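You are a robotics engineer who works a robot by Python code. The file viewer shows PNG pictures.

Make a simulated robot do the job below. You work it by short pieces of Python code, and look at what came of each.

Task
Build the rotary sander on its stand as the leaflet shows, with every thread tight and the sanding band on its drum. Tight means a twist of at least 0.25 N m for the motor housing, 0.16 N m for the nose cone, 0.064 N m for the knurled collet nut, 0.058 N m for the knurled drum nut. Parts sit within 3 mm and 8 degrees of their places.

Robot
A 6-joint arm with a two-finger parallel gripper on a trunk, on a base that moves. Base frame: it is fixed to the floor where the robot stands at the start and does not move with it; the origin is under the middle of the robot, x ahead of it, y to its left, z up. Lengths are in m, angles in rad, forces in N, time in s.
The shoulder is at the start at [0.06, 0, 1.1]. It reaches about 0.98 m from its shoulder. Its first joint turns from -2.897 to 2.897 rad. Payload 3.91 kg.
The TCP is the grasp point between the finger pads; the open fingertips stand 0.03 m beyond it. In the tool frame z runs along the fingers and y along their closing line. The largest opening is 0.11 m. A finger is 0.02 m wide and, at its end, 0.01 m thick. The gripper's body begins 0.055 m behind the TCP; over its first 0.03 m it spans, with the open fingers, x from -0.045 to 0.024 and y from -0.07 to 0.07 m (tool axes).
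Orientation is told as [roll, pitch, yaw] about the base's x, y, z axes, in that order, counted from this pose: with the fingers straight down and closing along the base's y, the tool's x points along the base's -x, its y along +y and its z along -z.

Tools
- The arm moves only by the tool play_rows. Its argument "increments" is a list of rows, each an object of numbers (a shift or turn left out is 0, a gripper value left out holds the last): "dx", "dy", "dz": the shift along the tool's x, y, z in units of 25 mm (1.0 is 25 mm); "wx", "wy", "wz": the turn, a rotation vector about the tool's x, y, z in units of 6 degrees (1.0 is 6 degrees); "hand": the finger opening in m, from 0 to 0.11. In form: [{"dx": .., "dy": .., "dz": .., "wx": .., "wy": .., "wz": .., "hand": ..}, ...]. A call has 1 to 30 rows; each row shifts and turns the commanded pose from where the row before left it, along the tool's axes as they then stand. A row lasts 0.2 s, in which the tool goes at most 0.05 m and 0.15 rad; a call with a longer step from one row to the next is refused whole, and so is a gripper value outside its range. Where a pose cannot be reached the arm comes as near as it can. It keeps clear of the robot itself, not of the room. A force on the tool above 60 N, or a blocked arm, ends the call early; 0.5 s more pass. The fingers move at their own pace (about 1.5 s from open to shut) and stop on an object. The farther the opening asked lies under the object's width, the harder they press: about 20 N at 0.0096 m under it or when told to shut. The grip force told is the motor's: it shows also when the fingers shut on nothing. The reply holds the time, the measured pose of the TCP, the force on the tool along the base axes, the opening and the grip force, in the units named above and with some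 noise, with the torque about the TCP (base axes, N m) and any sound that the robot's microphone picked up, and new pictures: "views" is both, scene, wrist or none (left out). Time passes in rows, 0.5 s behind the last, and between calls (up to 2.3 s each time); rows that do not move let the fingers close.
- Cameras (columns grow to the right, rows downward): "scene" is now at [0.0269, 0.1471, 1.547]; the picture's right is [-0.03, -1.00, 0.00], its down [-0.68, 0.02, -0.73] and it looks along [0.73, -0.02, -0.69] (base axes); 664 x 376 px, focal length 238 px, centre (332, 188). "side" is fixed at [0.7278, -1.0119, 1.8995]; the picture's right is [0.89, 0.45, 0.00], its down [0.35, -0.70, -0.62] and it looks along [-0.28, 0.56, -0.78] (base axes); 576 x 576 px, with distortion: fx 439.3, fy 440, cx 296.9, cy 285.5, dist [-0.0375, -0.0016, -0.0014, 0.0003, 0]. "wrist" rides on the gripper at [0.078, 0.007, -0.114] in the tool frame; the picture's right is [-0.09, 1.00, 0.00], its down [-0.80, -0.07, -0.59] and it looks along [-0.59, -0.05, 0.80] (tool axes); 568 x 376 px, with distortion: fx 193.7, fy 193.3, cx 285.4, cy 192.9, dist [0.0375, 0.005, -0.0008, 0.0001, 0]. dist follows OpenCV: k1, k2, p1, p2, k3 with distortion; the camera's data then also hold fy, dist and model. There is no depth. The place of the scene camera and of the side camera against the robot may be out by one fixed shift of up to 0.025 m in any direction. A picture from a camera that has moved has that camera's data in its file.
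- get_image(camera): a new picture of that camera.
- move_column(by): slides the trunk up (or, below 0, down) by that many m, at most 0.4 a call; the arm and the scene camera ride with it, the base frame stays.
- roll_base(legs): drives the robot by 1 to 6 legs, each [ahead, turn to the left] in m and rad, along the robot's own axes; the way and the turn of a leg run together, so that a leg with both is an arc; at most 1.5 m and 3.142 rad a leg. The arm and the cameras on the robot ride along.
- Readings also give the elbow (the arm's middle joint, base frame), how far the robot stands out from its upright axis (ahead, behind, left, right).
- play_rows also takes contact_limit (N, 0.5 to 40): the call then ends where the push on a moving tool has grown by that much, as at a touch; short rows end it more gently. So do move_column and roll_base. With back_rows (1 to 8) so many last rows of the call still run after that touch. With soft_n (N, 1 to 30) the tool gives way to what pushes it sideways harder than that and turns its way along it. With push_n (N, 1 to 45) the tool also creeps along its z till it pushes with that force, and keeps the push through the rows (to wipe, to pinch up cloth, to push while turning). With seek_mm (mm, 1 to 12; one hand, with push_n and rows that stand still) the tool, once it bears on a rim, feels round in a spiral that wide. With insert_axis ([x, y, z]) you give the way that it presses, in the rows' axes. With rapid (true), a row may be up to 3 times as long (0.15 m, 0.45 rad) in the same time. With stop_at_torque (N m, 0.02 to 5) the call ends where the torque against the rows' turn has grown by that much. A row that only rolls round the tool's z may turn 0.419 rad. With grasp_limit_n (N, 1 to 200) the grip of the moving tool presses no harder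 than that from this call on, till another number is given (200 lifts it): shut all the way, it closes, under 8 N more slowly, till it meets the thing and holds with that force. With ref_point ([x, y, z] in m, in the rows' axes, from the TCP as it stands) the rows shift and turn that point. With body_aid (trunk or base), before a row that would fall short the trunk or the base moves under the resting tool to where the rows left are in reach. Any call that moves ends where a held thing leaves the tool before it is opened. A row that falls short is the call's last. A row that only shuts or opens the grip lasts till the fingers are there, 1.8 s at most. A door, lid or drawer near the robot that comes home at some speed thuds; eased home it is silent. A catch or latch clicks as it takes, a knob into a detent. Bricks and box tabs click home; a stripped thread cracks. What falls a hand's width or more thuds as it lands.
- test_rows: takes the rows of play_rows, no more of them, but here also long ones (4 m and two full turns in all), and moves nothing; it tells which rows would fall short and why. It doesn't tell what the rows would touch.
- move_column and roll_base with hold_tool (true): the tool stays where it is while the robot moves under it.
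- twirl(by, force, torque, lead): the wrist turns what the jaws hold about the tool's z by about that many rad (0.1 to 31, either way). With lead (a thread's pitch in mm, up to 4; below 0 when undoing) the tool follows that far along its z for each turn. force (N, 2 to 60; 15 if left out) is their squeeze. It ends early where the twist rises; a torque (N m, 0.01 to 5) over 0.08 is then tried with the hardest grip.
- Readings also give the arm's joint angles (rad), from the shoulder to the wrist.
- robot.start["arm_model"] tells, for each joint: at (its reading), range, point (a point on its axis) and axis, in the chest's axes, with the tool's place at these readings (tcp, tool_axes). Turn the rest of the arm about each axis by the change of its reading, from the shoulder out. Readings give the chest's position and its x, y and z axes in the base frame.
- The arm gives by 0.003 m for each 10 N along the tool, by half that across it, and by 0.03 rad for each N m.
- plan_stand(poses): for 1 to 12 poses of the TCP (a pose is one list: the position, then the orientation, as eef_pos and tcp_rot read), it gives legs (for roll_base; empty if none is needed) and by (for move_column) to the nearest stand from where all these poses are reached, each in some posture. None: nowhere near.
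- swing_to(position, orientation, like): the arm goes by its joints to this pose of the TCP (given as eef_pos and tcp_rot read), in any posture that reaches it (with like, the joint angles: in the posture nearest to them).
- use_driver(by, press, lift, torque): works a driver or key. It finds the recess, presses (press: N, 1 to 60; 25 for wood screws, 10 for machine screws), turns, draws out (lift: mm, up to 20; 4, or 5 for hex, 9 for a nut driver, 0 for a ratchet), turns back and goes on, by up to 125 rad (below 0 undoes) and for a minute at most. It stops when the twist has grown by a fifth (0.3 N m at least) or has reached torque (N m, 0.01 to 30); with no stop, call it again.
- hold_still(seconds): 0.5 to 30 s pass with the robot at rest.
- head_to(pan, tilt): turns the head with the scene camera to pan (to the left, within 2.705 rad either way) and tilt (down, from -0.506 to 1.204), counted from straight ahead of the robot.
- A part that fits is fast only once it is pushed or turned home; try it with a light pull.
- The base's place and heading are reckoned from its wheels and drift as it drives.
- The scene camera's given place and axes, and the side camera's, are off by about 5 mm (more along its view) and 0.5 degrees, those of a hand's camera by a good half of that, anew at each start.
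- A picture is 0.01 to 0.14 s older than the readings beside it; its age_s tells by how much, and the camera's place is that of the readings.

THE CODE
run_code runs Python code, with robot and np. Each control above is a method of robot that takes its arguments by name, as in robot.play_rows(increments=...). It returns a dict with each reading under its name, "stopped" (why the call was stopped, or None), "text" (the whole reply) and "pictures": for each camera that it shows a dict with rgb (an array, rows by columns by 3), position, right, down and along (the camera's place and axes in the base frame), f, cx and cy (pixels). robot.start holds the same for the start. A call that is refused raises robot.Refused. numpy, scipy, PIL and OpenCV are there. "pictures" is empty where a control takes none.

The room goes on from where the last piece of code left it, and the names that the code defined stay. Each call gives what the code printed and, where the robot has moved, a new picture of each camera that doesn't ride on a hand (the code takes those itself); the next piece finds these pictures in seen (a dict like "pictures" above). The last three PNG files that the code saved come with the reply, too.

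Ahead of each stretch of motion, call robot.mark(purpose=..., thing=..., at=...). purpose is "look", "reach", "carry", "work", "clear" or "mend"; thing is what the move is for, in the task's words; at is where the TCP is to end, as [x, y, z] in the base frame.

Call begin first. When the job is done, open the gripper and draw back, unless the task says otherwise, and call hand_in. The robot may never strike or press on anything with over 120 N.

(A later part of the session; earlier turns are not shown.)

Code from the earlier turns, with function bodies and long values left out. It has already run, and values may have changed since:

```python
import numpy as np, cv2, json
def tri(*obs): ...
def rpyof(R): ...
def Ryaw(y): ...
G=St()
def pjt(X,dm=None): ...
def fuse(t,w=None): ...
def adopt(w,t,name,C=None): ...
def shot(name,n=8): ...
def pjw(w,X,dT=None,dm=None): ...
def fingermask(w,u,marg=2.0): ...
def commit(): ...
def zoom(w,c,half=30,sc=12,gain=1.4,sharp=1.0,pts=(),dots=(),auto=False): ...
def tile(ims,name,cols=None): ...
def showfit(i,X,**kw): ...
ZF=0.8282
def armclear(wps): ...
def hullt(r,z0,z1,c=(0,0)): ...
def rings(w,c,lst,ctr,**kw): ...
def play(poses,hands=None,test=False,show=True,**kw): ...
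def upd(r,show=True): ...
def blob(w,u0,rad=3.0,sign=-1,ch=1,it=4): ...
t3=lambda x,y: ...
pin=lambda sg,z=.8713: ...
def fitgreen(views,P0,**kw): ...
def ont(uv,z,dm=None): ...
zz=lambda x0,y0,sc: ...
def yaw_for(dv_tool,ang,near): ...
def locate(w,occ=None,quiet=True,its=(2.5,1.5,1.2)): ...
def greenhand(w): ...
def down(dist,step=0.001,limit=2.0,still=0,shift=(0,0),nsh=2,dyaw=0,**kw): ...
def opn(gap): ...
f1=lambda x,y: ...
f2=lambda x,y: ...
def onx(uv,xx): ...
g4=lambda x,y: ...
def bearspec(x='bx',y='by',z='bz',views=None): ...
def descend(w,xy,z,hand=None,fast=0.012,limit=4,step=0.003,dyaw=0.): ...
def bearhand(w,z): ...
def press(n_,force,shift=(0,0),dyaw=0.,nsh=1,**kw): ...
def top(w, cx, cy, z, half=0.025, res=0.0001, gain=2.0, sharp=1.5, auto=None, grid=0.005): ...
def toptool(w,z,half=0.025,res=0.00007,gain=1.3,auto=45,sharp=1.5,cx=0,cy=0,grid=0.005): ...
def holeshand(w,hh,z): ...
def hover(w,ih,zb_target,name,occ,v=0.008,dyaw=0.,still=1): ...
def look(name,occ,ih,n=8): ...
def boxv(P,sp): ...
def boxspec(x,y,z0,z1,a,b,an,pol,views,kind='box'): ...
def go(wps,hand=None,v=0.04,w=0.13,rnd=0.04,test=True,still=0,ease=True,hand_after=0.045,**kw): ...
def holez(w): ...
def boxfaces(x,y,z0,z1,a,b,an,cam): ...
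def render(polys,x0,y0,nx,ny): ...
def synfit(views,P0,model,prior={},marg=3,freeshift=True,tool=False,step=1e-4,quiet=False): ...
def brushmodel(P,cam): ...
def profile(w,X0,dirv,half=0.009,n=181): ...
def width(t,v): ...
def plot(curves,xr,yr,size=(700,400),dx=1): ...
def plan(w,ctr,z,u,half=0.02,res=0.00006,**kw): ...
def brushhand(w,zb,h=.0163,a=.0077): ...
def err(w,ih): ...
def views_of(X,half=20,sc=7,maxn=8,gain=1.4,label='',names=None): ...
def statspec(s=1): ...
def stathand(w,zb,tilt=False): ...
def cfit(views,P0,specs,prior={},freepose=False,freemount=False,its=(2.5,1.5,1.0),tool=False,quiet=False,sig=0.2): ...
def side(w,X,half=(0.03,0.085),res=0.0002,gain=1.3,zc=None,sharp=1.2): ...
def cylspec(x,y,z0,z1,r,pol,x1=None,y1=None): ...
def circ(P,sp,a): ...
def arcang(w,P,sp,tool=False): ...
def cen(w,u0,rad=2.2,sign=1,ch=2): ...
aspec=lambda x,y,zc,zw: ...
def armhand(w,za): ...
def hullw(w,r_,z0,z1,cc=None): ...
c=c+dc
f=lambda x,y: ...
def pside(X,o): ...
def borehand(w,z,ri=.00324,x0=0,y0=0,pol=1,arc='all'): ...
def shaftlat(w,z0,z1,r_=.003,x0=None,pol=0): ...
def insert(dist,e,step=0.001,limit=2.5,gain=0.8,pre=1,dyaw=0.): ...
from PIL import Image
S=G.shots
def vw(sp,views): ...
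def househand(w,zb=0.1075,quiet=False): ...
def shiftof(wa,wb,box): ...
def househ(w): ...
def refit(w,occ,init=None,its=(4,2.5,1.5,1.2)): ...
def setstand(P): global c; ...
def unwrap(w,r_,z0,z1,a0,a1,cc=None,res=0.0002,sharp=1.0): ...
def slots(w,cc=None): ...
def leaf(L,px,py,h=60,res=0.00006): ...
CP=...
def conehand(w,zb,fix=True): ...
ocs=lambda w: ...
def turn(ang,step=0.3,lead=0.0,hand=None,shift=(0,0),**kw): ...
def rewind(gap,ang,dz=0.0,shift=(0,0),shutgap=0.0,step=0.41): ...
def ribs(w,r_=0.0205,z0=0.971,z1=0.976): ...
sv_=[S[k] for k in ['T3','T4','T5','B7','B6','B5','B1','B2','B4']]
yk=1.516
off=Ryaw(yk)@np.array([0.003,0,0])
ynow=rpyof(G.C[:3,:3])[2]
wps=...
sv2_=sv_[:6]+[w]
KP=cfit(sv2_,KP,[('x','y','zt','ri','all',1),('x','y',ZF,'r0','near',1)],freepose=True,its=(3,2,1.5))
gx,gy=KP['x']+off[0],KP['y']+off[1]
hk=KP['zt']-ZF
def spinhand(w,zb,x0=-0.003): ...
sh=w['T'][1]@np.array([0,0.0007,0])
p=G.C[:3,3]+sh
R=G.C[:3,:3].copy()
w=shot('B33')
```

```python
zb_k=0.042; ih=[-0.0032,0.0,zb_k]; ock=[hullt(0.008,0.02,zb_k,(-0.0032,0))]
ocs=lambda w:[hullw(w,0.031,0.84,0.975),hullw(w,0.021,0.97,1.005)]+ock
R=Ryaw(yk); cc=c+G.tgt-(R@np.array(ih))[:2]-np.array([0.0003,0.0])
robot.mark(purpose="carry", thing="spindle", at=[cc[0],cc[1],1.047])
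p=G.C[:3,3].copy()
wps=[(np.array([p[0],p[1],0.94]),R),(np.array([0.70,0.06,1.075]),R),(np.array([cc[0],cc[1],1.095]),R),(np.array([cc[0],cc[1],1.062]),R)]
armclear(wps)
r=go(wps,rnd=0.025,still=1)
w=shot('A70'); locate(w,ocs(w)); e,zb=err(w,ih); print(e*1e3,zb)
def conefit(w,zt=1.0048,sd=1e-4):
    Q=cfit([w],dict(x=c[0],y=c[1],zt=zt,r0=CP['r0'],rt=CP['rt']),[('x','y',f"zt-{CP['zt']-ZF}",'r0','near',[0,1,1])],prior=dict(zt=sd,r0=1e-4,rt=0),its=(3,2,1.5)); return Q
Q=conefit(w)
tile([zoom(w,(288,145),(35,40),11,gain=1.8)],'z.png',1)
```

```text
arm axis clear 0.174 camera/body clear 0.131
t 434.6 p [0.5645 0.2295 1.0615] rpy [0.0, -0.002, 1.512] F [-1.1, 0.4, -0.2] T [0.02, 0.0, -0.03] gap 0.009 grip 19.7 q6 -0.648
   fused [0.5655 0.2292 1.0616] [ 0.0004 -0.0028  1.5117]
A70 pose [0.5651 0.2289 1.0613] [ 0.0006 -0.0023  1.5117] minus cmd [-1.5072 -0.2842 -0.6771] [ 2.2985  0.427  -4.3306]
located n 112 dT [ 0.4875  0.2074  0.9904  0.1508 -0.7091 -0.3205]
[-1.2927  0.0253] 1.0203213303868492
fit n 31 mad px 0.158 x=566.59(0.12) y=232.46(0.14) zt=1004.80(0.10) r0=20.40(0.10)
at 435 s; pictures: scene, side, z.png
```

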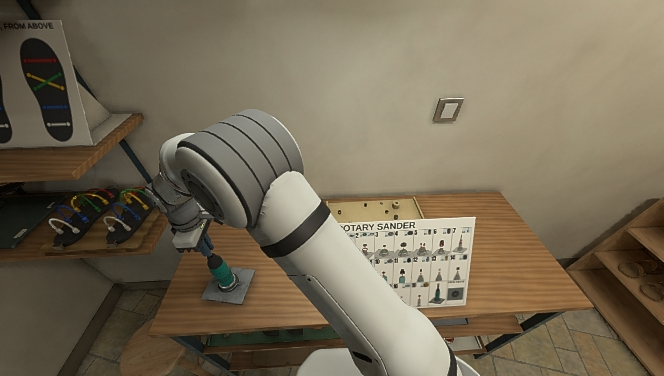

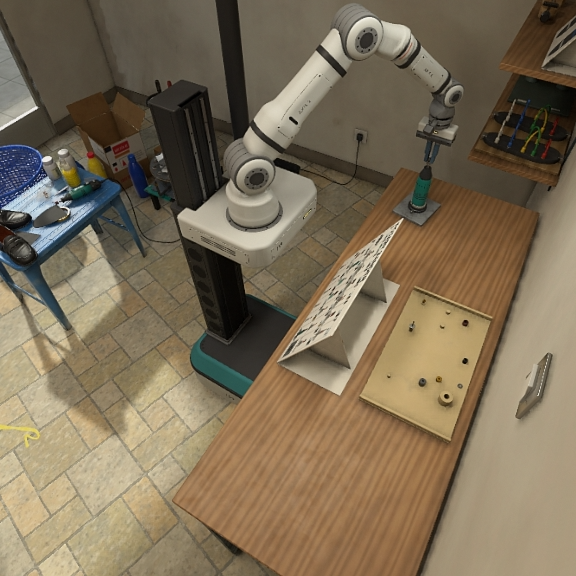

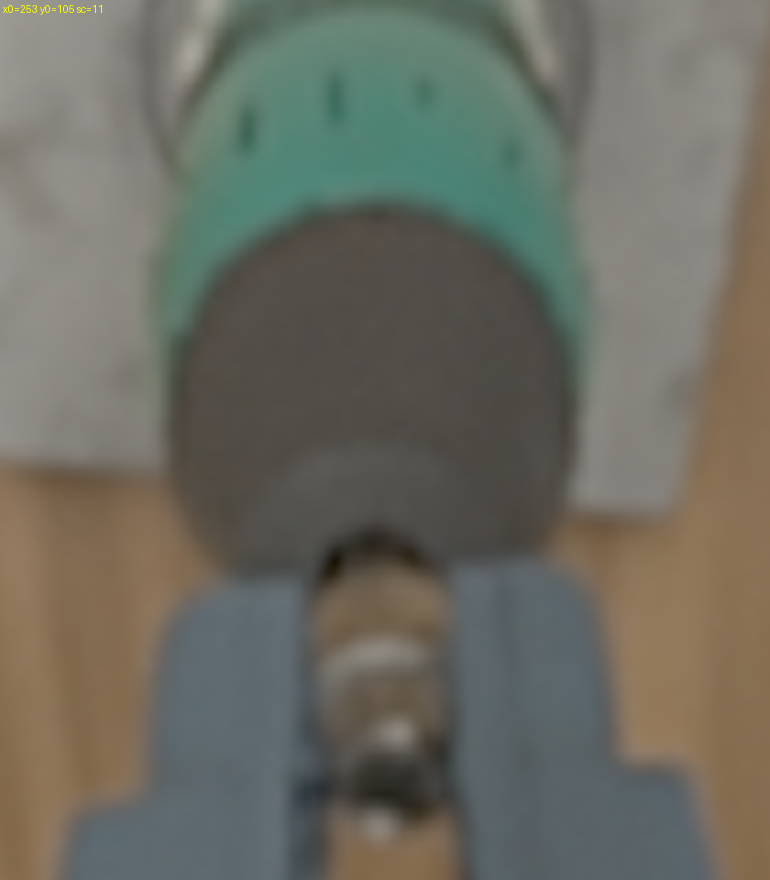

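```python
r=down(0.004,step=0.001,limit=2.5,shift=(-0.0003,-0.0002),still=1)
w=shot('A71'); locate(w,ocs(w)); e,zb=err(w,ih); print(e*1e3,zb); Q=conefit(w)
tile([zoom(w,(288,155),(25,25),14,gain=1.8)],'z.png',1)
```

```text
t 435.7 p [0.5657 0.2274 1.0572] rpy [0.0, -0.002, 1.512] F [-0.1, -1.2, -0.7] T [-0.02, 0.03, 0.0] gap 0.009 grip 20.3 q6 -0.649
   fused [0.5668 0.228  1.0577] [ 0.0002 -0.0033  1.5111]
A71 pose [0.5666 0.228  1.0577] [ 0.0006 -0.0028  1.5112] minus cmd [ 0.2728 -1.0063 -0.3419] [ 2.8716  0.4728 -4.8059]
located n 111 dT [ 0.1441  0.2891  0.6949  0.2584 -0.0891 -0.3483]
[-0.1824 -0.7867] 1.0163631124913504
fit n 31 mad px 0.188 x=566.61(0.12) y=232.32(0.15) zt=1004.80(0.10) r0=20.41(0.09)
at 436 s; pictures: scene, side, z.png
```

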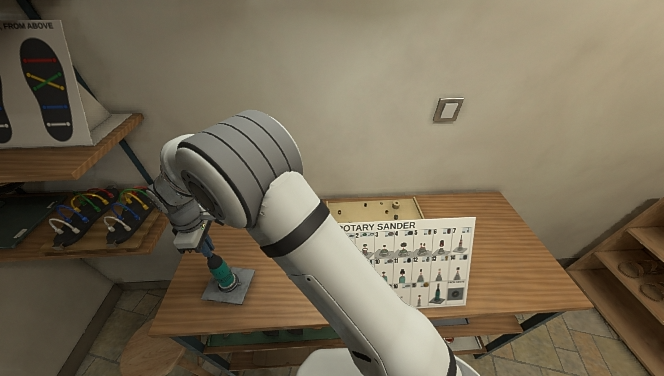

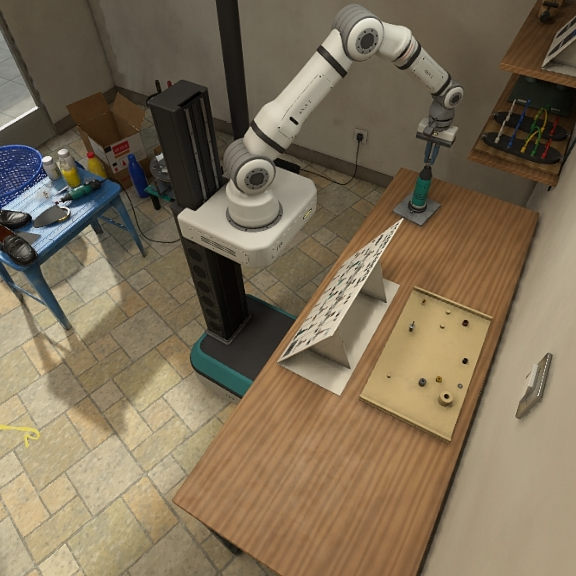

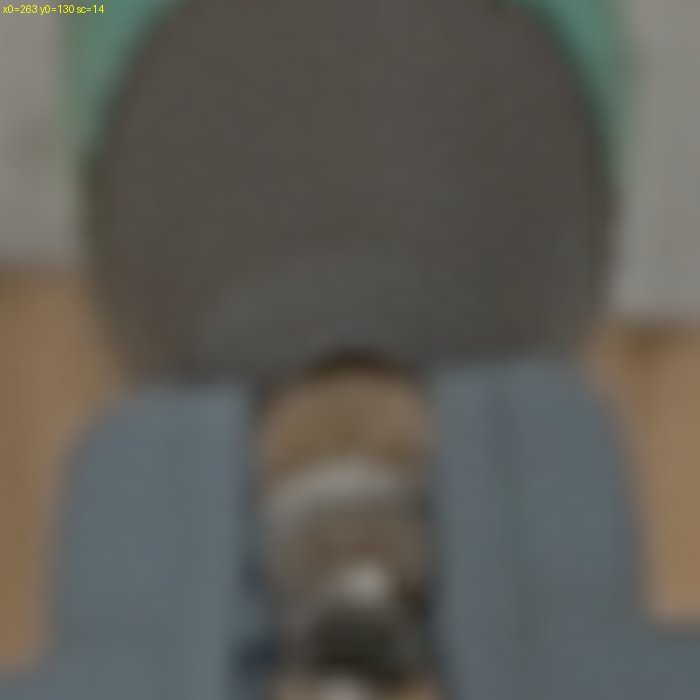

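```python
r=insert(0.013,np.array([0,-0.0004]),step=0.001,limit=2.5,gain=1.0,pre=1)
w=shot('A72'); locate(w,ocs(w)); e,zb=err(w,ih); print(e*1e3,zb); Q=conefit(w)
tile([zoom(v,(288,155),(25,25),14,gain=1.8) for v in (S['A71'],w)],'z.png',2)
```

```text
t 438.8 p [0.5677 0.2283 1.0476] rpy [0.0, -0.002, 1.512] F [0.1, 0.1, 0.8] T [0.01, 0.02, -0.04] gap 0.009 grip 20.2 q6 -0.649
   >> stopped in row 13: the force on the tool changed by as much as was asked; the commanded pose now lies on the row's line, as far along as the tool got
   fused [0.5677 0.2286 1.048 ] [ 0.0006 -0.0029  1.5111]
A72 pose [0.5674 0.2288 1.0479] [ 0.0009 -0.0027  1.5108] minus cmd [ 1.051  -0.5946 -0.3871] [ 2.7911  0.6984 -5.1606]
located n 111 dT [-0.0696  0.0037  1.3858 -0.1178  0.2587 -0.283 ]
[ 0.359  -0.2795] 1.0072997510508221
fit n 33 mad px 0.215 x=567.14(0.12) y=232.39(0.15) zt=1004.80(0.10) r0=20.40(0.10)
at 439 s; pictures: scene, side, z.png
```

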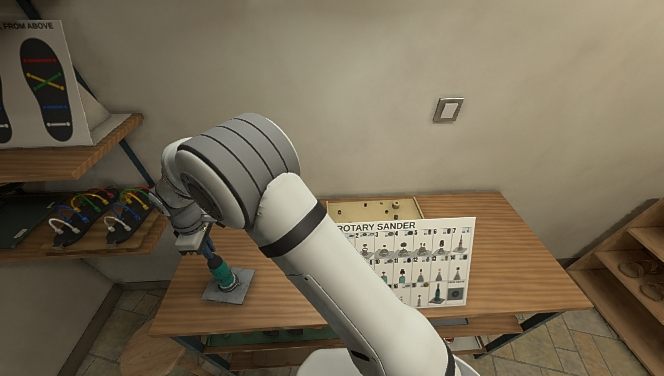

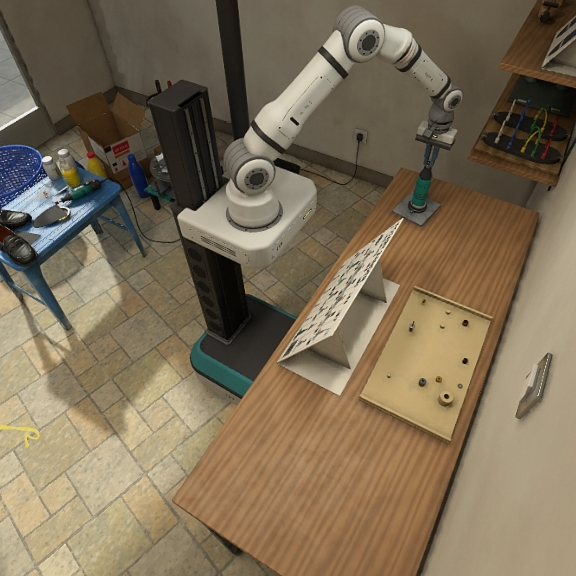

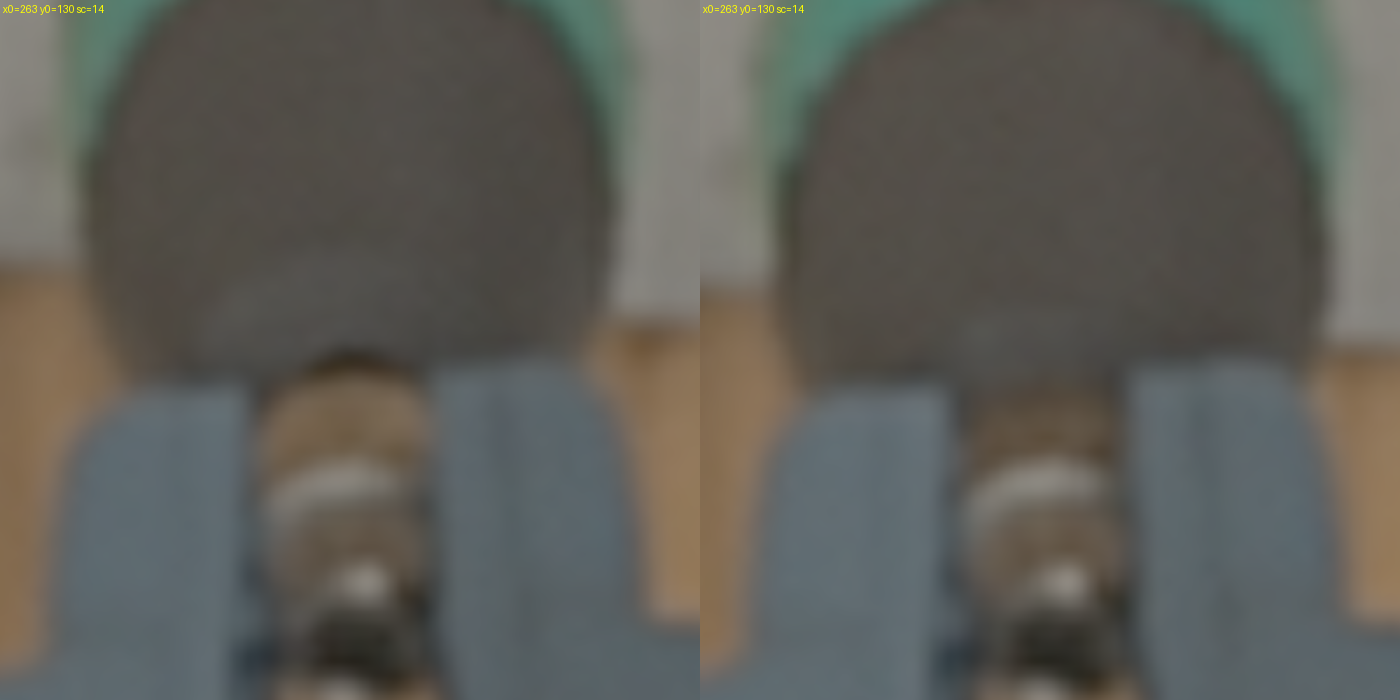

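```python
robot.mark(purpose="work", thing="spindle", at=[cc[0],cc[1],1.047])
r=press(5,7)
w=shot('A73'); locate(w,ocs(w)); e,zb=err(w,ih); print(e*1e3,zb)
print('in-hand',shiftof(S['A72'],w,(284,160,293,180)),'cone',shiftof(S['A72'],w,(272,118,304,138)))
tile([zoom(v,(288,155),(25,25),14,gain=1.8) for v in (S['A72'],w)],'z.png',2)
```

```text
t 439.9 p [0.5678 0.2286 1.0479] rpy [-0.002, -0.004, 1.512] F [-0.12, -0.22, 5.82] T [0.01, -0.01, -0.03] gap 0.009 grip 20.7 q6 -0.649
   >> heard: snap
   fused [0.567  0.2284 1.0482] [-0.0005 -0.0038  1.5111]
A73 pose [0.5669 0.2287 1.0481] [-0.0002 -0.0039  1.5108] minus cmd [ 0.5267 -0.6525 -0.3526] [ 3.8819 -0.3869 -5.1801]
located n 111 dT [ 0.3301  0.3593  1.3023  0.3555 -0.3592 -0.0412]
[0.3053 0.0837] 1.0074417392470556
in-hand [0.04 0.02 0.99] cone [ 0.1  -0.66  0.97]
at 440 s; pictures: scene, side, z.png
```

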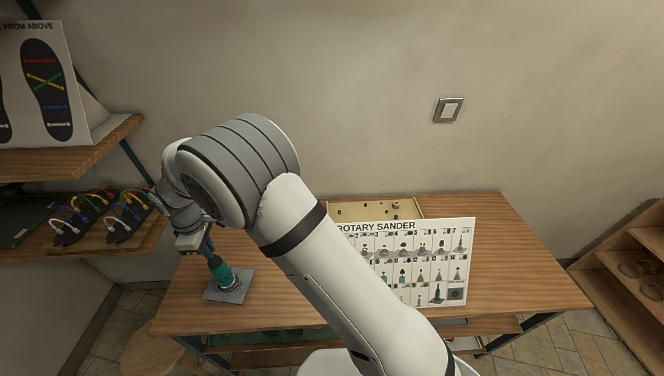

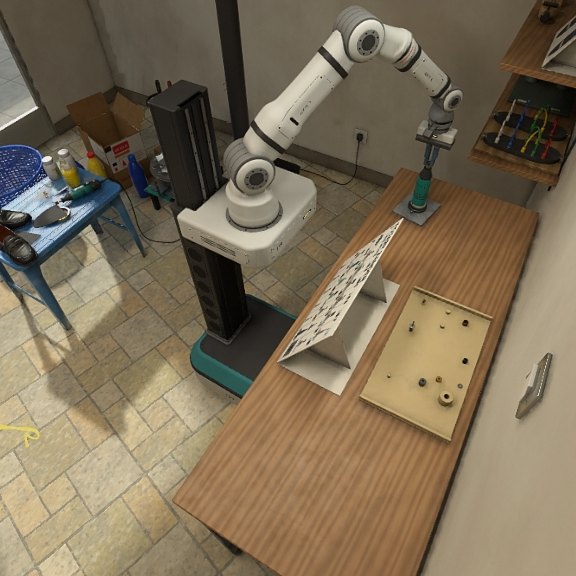

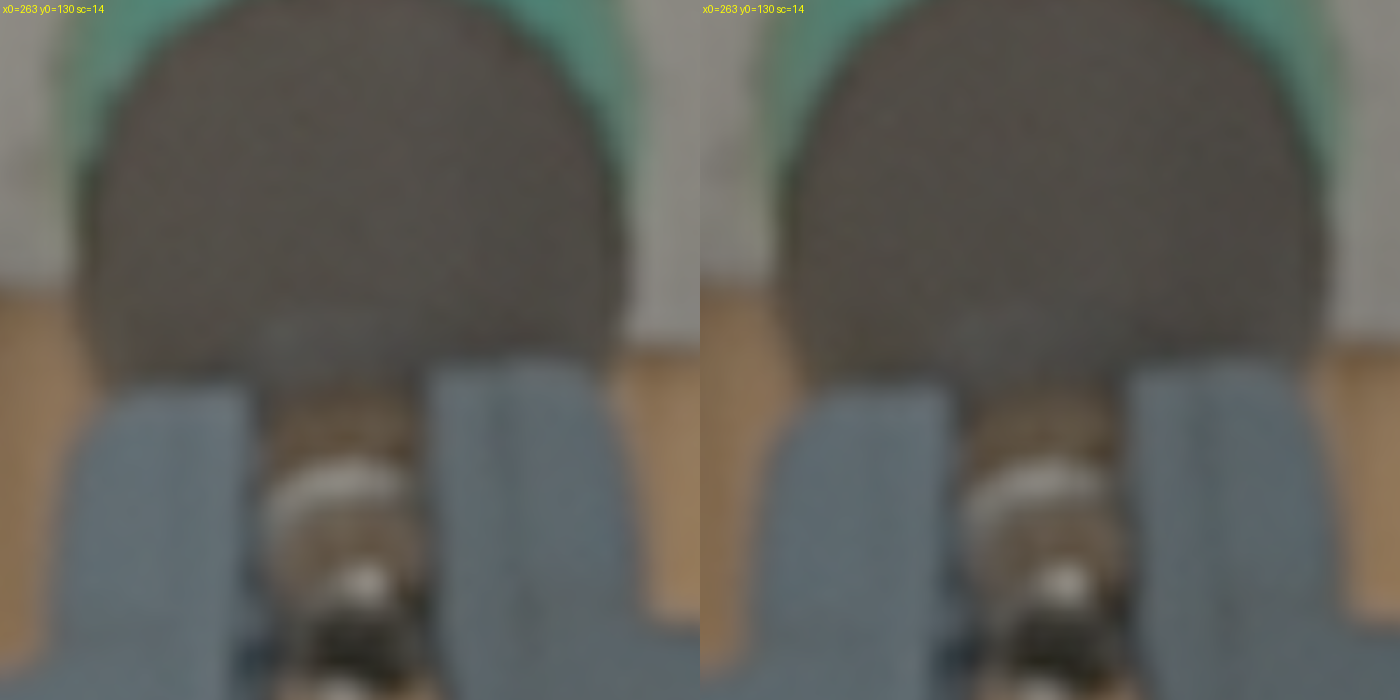

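```python
for t in G.log:
    if 'heard' in t: print([l for l in t.split('\n') if l.startswith(('time','heard','eef_pos'))])
robot.mark(purpose="clear", thing="spindle", at=[c[0],c[1],1.08])
p=G.C[:3,3].copy(); R=G.C[:3,:3].copy(); z_=fuse(G.r['text'])[0][2]; d_=z_-p[2]
play([(p+[0,0,0.002],R),(p+[0,0,0.002],R)],[None,0.020]); G.C[2,3]=fuse(G.r['text'])[0][2]+0.0003
w=shot('A74'); ocs0=lambda w:[hullw(w,0.031,0.84,0.975),hullw(w,0.021,0.97,1.005),hullw(w,0.009,1.0,1.06)]; locate(w,ocs0(w))
Q=cfit([w],dict(x=c[0]+G.tgt[0],y=c[1]+G.tgt[1],zt=1.026,ri=KP['ri']),[('x','y','zt','ri','all',1)],prior=dict(x=3e-4,y=2e-4,ri=1e-4),its=(3,2,1.5))
tile([showfit(0,[c[0],c[1],1.02],half=25,sc=14,gain=1.8)],'z.png',1)
Xl=[0.709,-0.160,0.838]
tile(views_of(Xl,half=18,sc=10,maxn=12),'a.png',4)
```

```text
['time: 439.9', 'eef_pos: [0.5678, 0.2286, 1.0479]', 'heard: snap']
t 440.6 p [0.5668 0.2298 1.0473] rpy [0.0, -0.002, 1.512] F [-0.7, -0.1, -0.1] T [0.0, -0.02, 0.02] gap 0.0201 grip 0.0 q6 -0.649
   fused [0.5674 0.2289 1.047 ] [-0.0001 -0.0037  1.5111]
A74 pose [0.5673 0.2287 1.0471] [ 0.0007 -0.0033  1.5109] minus cmd [ 0.9495 -0.6602 -0.2611] [ 3.3338  0.4612 -5.0906]
located n 111 dT [ 0.0608  0.1319  1.2643  0.1131  0.0381 -0.4346]
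fit n 13 mad px 0.331 x=567.05(0.17) y=232.40(0.20) zt=1026.73(0.42) ri=3.10(0.08)
at 441 s; pictures: scene, side, z.png, a.png
```

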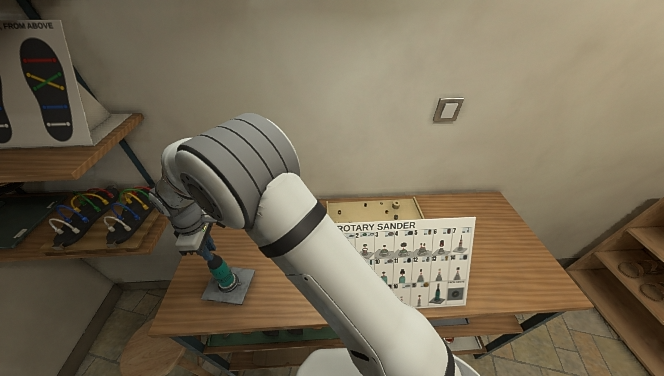

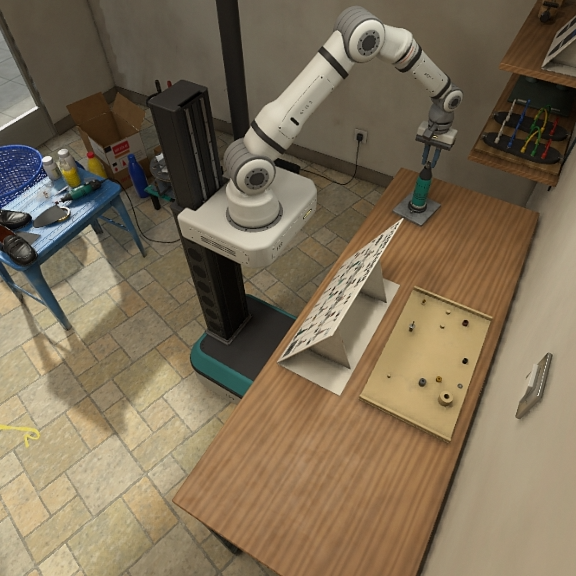

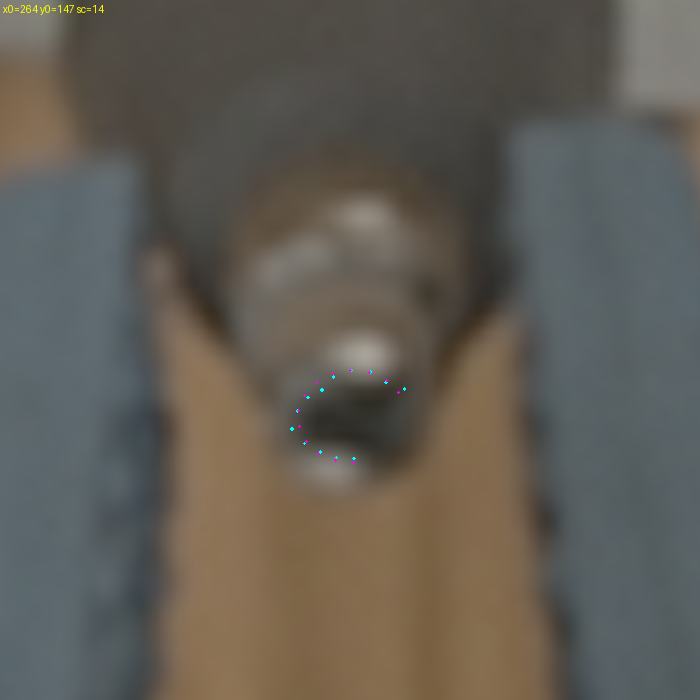

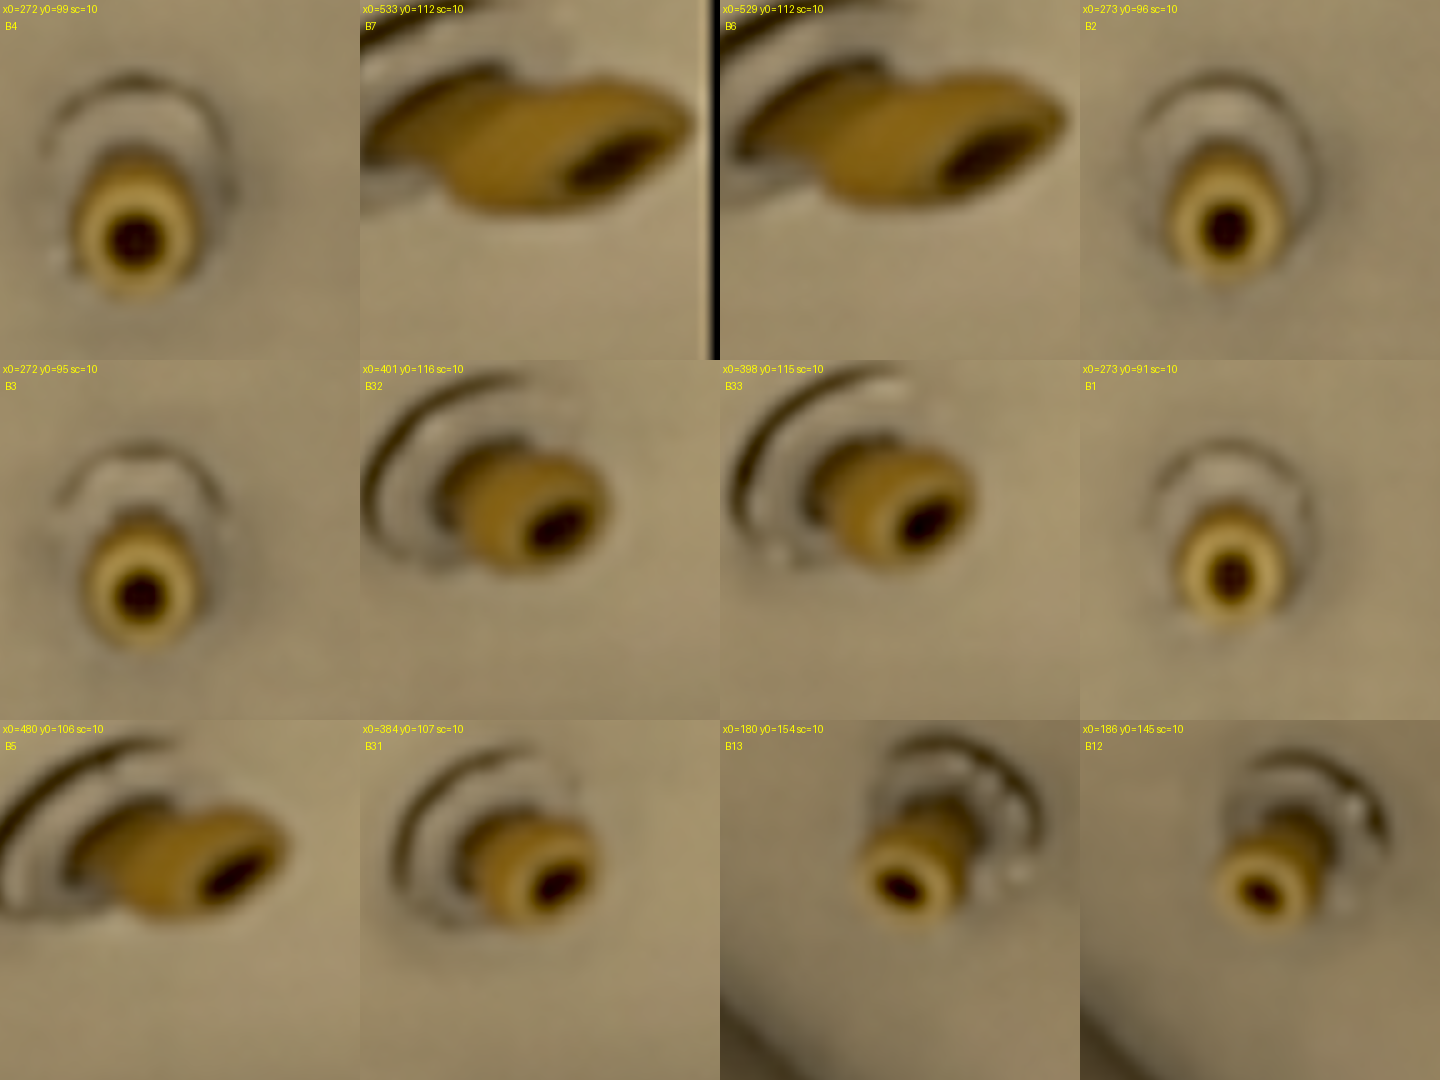

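```python
X,res=tri((S['B4'],np.array([272+13.6,99+24.0])-.5),(S['B32'],np.array([401+19.5,116+16.8])-.5),(S['B13'],np.array([180+18.2,154+17.0])-.5),(S['B5'],np.array([480+23.0,106+15.5])-.5)); print(X,res)
lv_=[S[k] for k in ['B4','B2','B1','B32','B31','B13','B12','B5','B7','B10']]
LP=cfit(lv_,dict(x=X[0],y=X[1],zt=X[2],ri=.0019),[('x','y','zt','ri','all',1)],freepose=True,its=(2,1.5)); commit()
tile([side(S[k],[LP['x'],LP['y'],.836],half=(0.012,0.018),res=0.00007,gain=1.3) for k in ['B7','B5','B32','B13','B9']],'a.png',5)
tile([top(S[k],LP['x'],LP['y'],0.835,half=0.035,res=0.00014,gain=1.3) for k in ['B1','B31']],'b.png',2)
```

```text
[ 0.711  -0.1634  0.8419] [0.0001, 0.0004, 0.0004, 0.0002]
fit n 82 mad px 0.114 x=710.42(0.19) y=-162.92(0.19) zt=841.29(0.33) ri=2.02(0.03)
code88:10: RuntimeWarning: invalid value encountered in divide
  im=Image.fromarray((255*np.clip(a/np.percentile(a,99),0,1)**(1/gain)).astype(np.uint8)); dr=ImageDraw.Draw(im)
code88:10: RuntimeWarning: invalid value encountered in cast
  im=Image.fromarray((255*np.clip(a/np.percentile(a,99),0,1)**(1/gain)).astype(np.uint8)); dr=ImageDraw.Draw(im)
at 441 s; pictures: a.png, b.png
```

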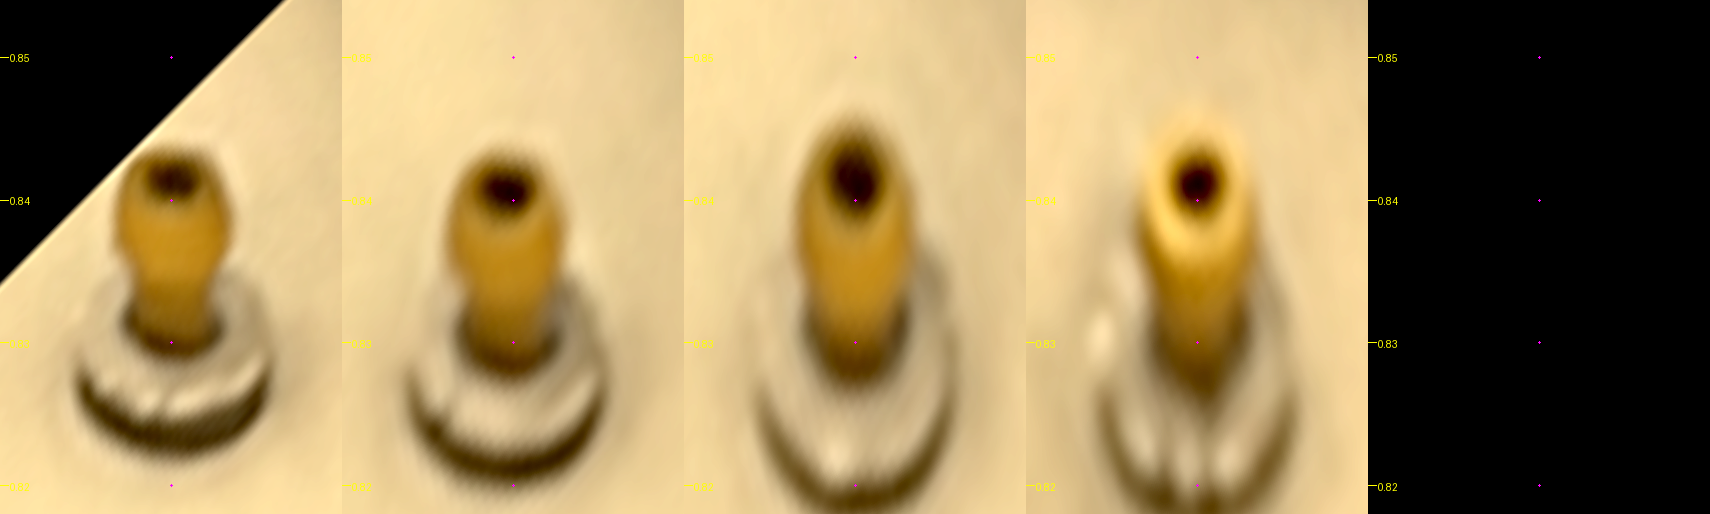

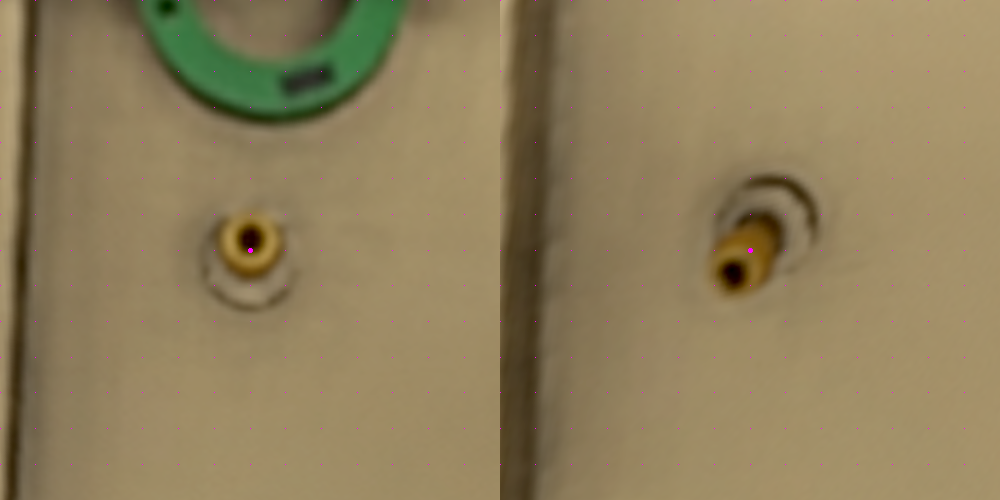

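```python
robot.mark(purpose="reach", thing="collet", at=[LP['x'],LP['y'],0.866])
p=G.C[:3,3].copy(); R=Ryaw(yk)
wps=[(np.array([p[0],p[1],1.085]),R),(np.array([0.70,0.03,1.04]),R),(np.array([LP['x']-0.001,LP['y']+0.004,0.93]),R),(np.array([LP['x']-0.0012,LP['y'],0.882]),R)]
armclear(wps)
r=go(wps,hand=0.0165,rnd=0.025,still=1,hand_after=0.07)
w=shot('B34')
lv2_=lv_+[w]
LP=cfit(lv2_,LP,[('x','y','zt','ri','all',1)],freepose=True,its=(2.5,1.5))
tile([showfit(len(lv2_)-1,[LP['x'],LP['y'],.842],half=(35,30),sc=12)],'z.png',1); commit(); print(w['T'][0])
```

```text
arm axis clear 0.114 camera/body clear 0.084
t 444.4 p [ 0.7096 -0.1652  0.8813] rpy [-0.004, 0.002, 1.513] F [0.0, -0.4, 0.5] T [-0.01, 0.01, 0.02] gap 0.0161 grip 0.0 q6 -1.396
   fused [ 0.7095 -0.1653  0.8811] [-0.0028  0.0007  1.5121]
B34 pose [ 0.7094 -0.1647  0.8812] [-0.0026  0.0007  1.5122] minus cmd [ 0.1994 -1.812  -0.7821] [-0.7988 -2.6033 -3.8268]
fit n 89 mad px 0.115 x=710.40(0.17) y=-162.86(0.19) zt=841.34(0.32) ri=2.02(0.03)
[ 0.7095 -0.1651  0.881 ]
at 444 s; pictures: scene, side, z.png
```

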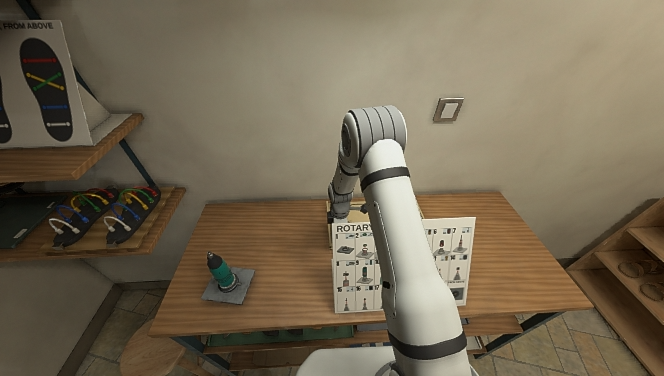

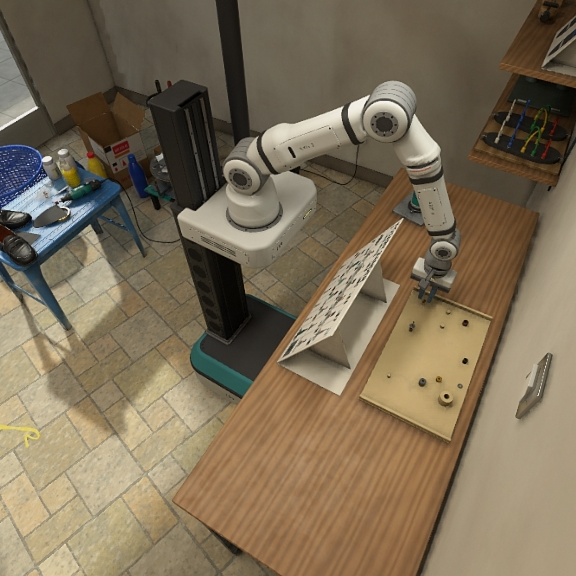

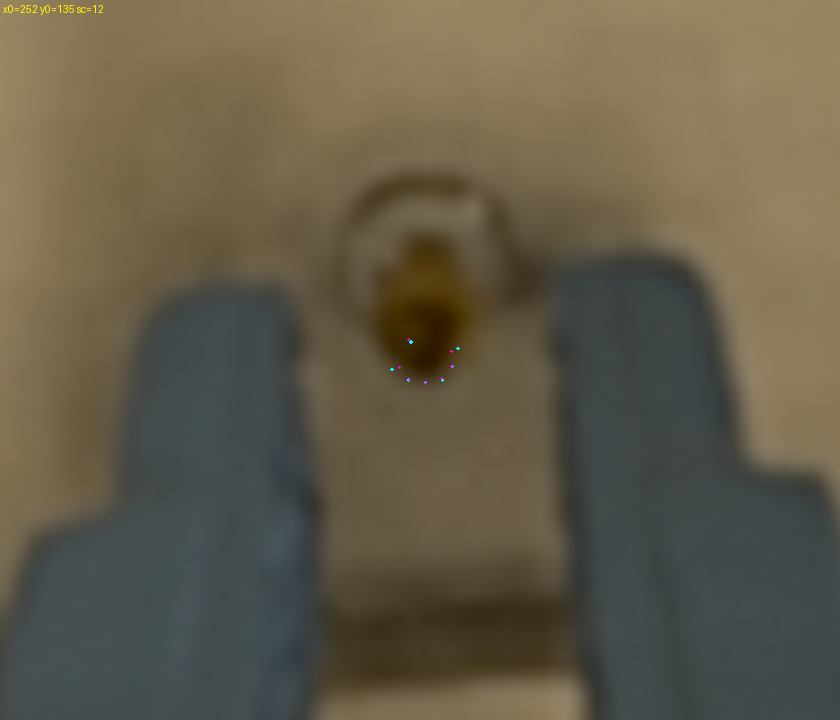

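```python
def silh(pr,base,prof,box,tilt=(0,0),sig=0.9,up=1,ss=6):
    """blurred silhouette of a body of revolution; prof=[(r,h)], base=bottom centre, axis = up*z + tilt"""
    x0,y0,x1,y1=box; im=np.zeros(((y1-y0)*ss,(x1-x0)*ss),np.uint8); a=np.linspace(0,2*np.pi,36,endpoint=False)
    cs=[pr(np.c_[base[0]+tilt[0]*h+r_*np.cos(a),base[1]+tilt[1]*h+r_*np.sin(a),np.full(36,base[2]+up*h)]) for r_,h in prof]
    for u,v in zip(cs[:-1],cs[1:]):
        hh=cv2.convexHull((((np.vstack([u,v])-[x0,y0]+.5)*ss-.5)*16).round().astype(np.int32)); cv2.fillConvexPoly(im,hh,255,cv2.LINE_AA,4)
    im=cv2.GaussianBlur(im.astype(np.float32)/255,(0,0),sig*ss); return cv2.resize(im,(x1-x0,y1-y0),interpolation=cv2.INTER_AREA)
def chroma(w):
    a=w['rgbf'].astype(np.float32); return (a[...,0]-a[...,2])/(a.sum(2)+10)
profL=[(.0027,0.003),(.0027,.0076),(.0041,.0098),(.0041,.011),(.0032,.0132)]
def silfit(w,X,prof,mp,half=14,tool=False,free=(0,1),tilt=(0,0),mask=None,show=False):
    pr=pjt if tool else (lambda X:pjw(w,X)); up=-1 if tool else 1; X=np.array(X,float)
    u=pr(X+[0,0,up*np.mean([h for _,h in prof])])[0].round().astype(int); box=(u[0]-half,u[1]-half,u[0]+half,u[1]+half)
    M=mp[box[1]:box[3],box[0]:box[2]]; yy,xx=np.mgrid[box[1]:box[3],box[0]:box[2]]
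    ok=fingermask(w,np.c_[xx.ravel(),yy.ravel()].astype(float),0.5).reshape(M.shape) if mask is None else mask(xx,yy)
    def mod(q):
        v=np.r_[X,tilt]; v[list(free)]+=q*np.array([1e-3,1e-3,1e-3,0.05,0.05])[list(free)]; return v,silh(pr,v[:3],prof,box,v[3:],up=up)
    def res(q):
        s_=mod(q)[1][ok]; A=np.c_[s_,np.ones_like(s_)]; k=np.linalg.lstsq(A,M[ok],rcond=None)[0]; return A@k-M[ok]
    from scipy.optimize import minimize
    o=minimize(lambda q:(res(q)**2).sum(),np.zeros(len(free)),method='Nelder-Mead',options=dict(initial_simplex=np.vstack([np.zeros(len(free)),np.eye(len(free))*0.7]),xatol=0.01,fatol=1e-7))
    v,s_=mod(o.x); G.sil=(M,s_,ok); return v,np.sqrt(o.fun/ok.sum())
def showsil(sc=12):
    M,s_,ok=G.sil; f=lambda a:cv2.resize(np.uint8(255*np.clip((a-a.min())/(np.ptp(a)+1e-9),0,1)),None,fx=sc,fy=sc,interpolation=cv2.INTER_CUBIC)
    a=np.dstack([f(M)]*3); cn,_=cv2.findContours((f(s_)>128).astype(np.uint8),cv2.RETR_LIST,cv2.CHAIN_APPROX_NONE); cv2.drawContours(a,cn,-1,(255,0,255),1); a[~cv2.resize(ok.astype(np.uint8),None,fx=sc,fy=sc,interpolation=cv2.INTER_NEAREST).astype(bool)]//=2
    return Image.fromarray(a)
ims=[]
for k in ['B1','B4','B31','B32','B13','B34']:
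    v,e_=silfit(S[k],[LP['x'],LP['y'],ZF],profL,chroma(S[k])); print(k,v[:2]*1e3,e_); ims.append(showsil(10))
tile(ims,'z.png',6)
```

```text
B1 [ 709.9727 -162.7761] 0.026043625842245864
B4 [ 710.0679 -162.7356] 0.029628003423703416
B31 [ 711.0654 -163.2568] 0.02458725668386229
B32 [ 710.7112 -163.1066] 0.02594589769504594
B13 [ 710.6985 -163.712 ] 0.025486941581643087
B34 [ 710.0014 -164.5588] 0.028479682081806516
at 444 s; pictures: z.png
```

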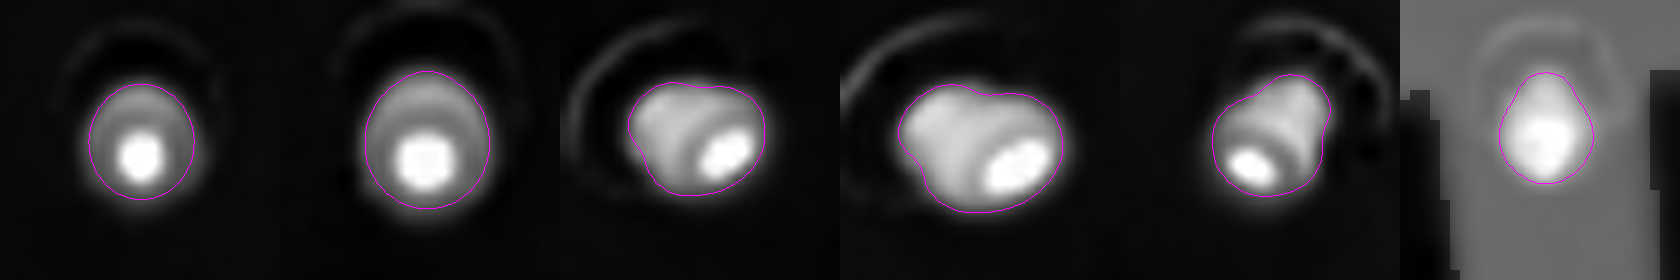

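```python
r=descend(w,(0.7102-0.0006,-0.1637),0.8660,step=0.003,limit=3)
w=shot('B35')
zb_l=w['T'][0][2]-ZF
v,e_=silfit(w,[0,0,zb_l],profL,chroma(w),tool=True); print('in hand',v*1e3,e_); print(w['T'][1].T@(np.array([LP['x'],LP['y'],ZF])-w['T'][0])*1e3)
tile([showsil(14),zoom(w,(288,160),14,14,gain=1.8)],'z.png',2)
```

```text
t 446.0 p [ 0.7091 -0.1631  0.8668] rpy [-0.004, 0.002, 1.513] F [0.3, 0.6, 0.4] T [0.02, -0.01, -0.04] gap 0.0161 grip 0.1 q6 -1.391
   fused [ 0.7095 -0.1628  0.8666] [-0.0034  0.0006  1.5121]
B35 pose [ 0.7097 -0.1626  0.8667] [-0.003   0.0006  1.512 ] minus cmd [ 0.3713 -1.068  -0.3113] [-0.7812 -2.9436 -4.0194]
in hand [ 1.6913 -0.6615 38.4749  0.      0.    ] 0.03279253698630443
[ 0.2313 -0.6421 38.4772]
at 446 s; pictures: scene, side, z.png
```

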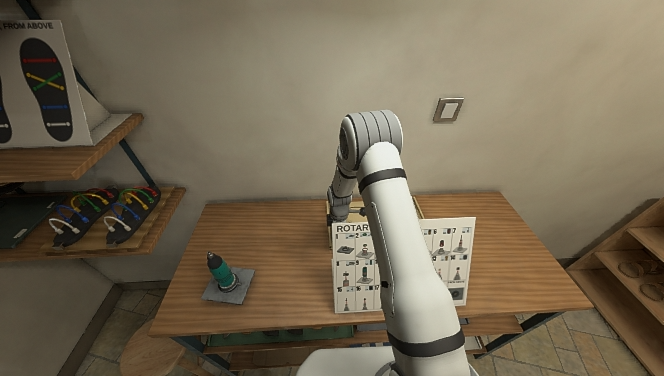

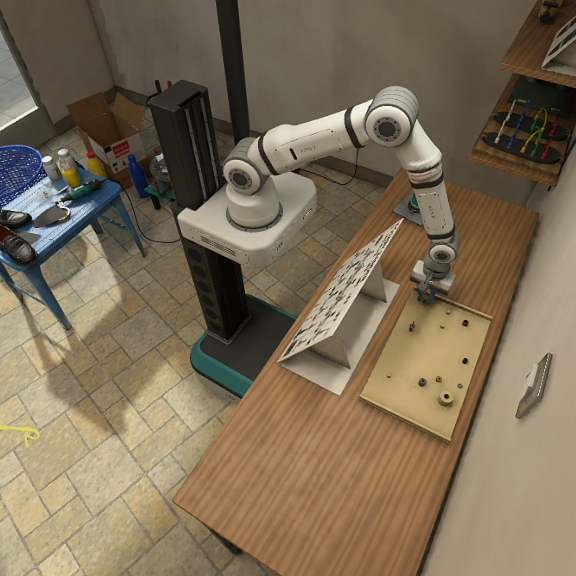

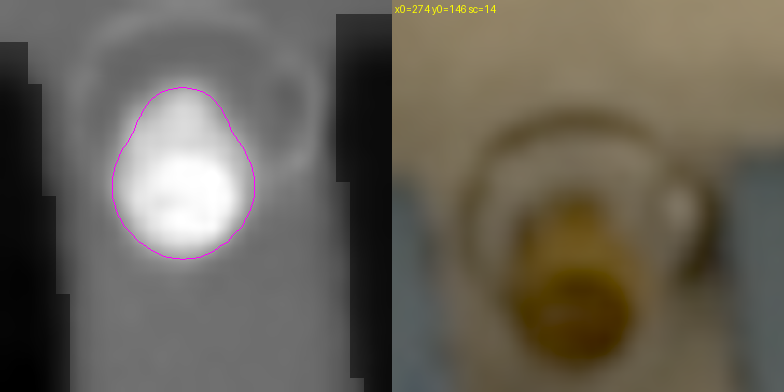

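```python
S['B34']=adopt(S['B34'],[t for t in G.log if 'time: 444.4' in t][0],'B34') if False else S['B34']
oldv=[S[k] for k in ['B4','B2','B1','B32','B31','B13','B12','B5','B33']]
al=oldv+[S['B35']]
P0=dict(LP); P0.update(hx=LP['x'],hy=LP['y'],hr=.0068)
RP=cfit(al,P0,[('x','y','zt','ri','all',1,oldv),('hx','hy',ZF,'hr','near',1)],freepose=True,its=(3,2,1.5)); print(G.fit['dT'][-1]*1e3)
tile([showfit(i,[LP['x'],LP['y'],.835],half=16,sc=12,gain=1.6) for i in (0,2,3,4,5,9)],'z.png',3)
Q=cfit([w],dict(hx=0.001,hy=-0.0006,hr=RP['hr']),[('hx','hy',zb_l,'hr','near',1)],prior=dict(hr=1e-4),tool=True)
```

```text
fit n 224 mad px 0.128 x=710.33(0.17) y=-163.15(0.17) zt=841.43(0.21) ri=2.04(0.03) hx=710.37(0.16) hy=-163.24(0.16) hr=7.50(0.08)
[ 0.236   0.7168  0.3343  0.1805 -0.0638  0.0047]
fit n 14 mad px 0.075 hx=1.53(0.15) hy=-0.40(0.15) hr=7.50(0.10)
at 446 s; pictures: z.png
```

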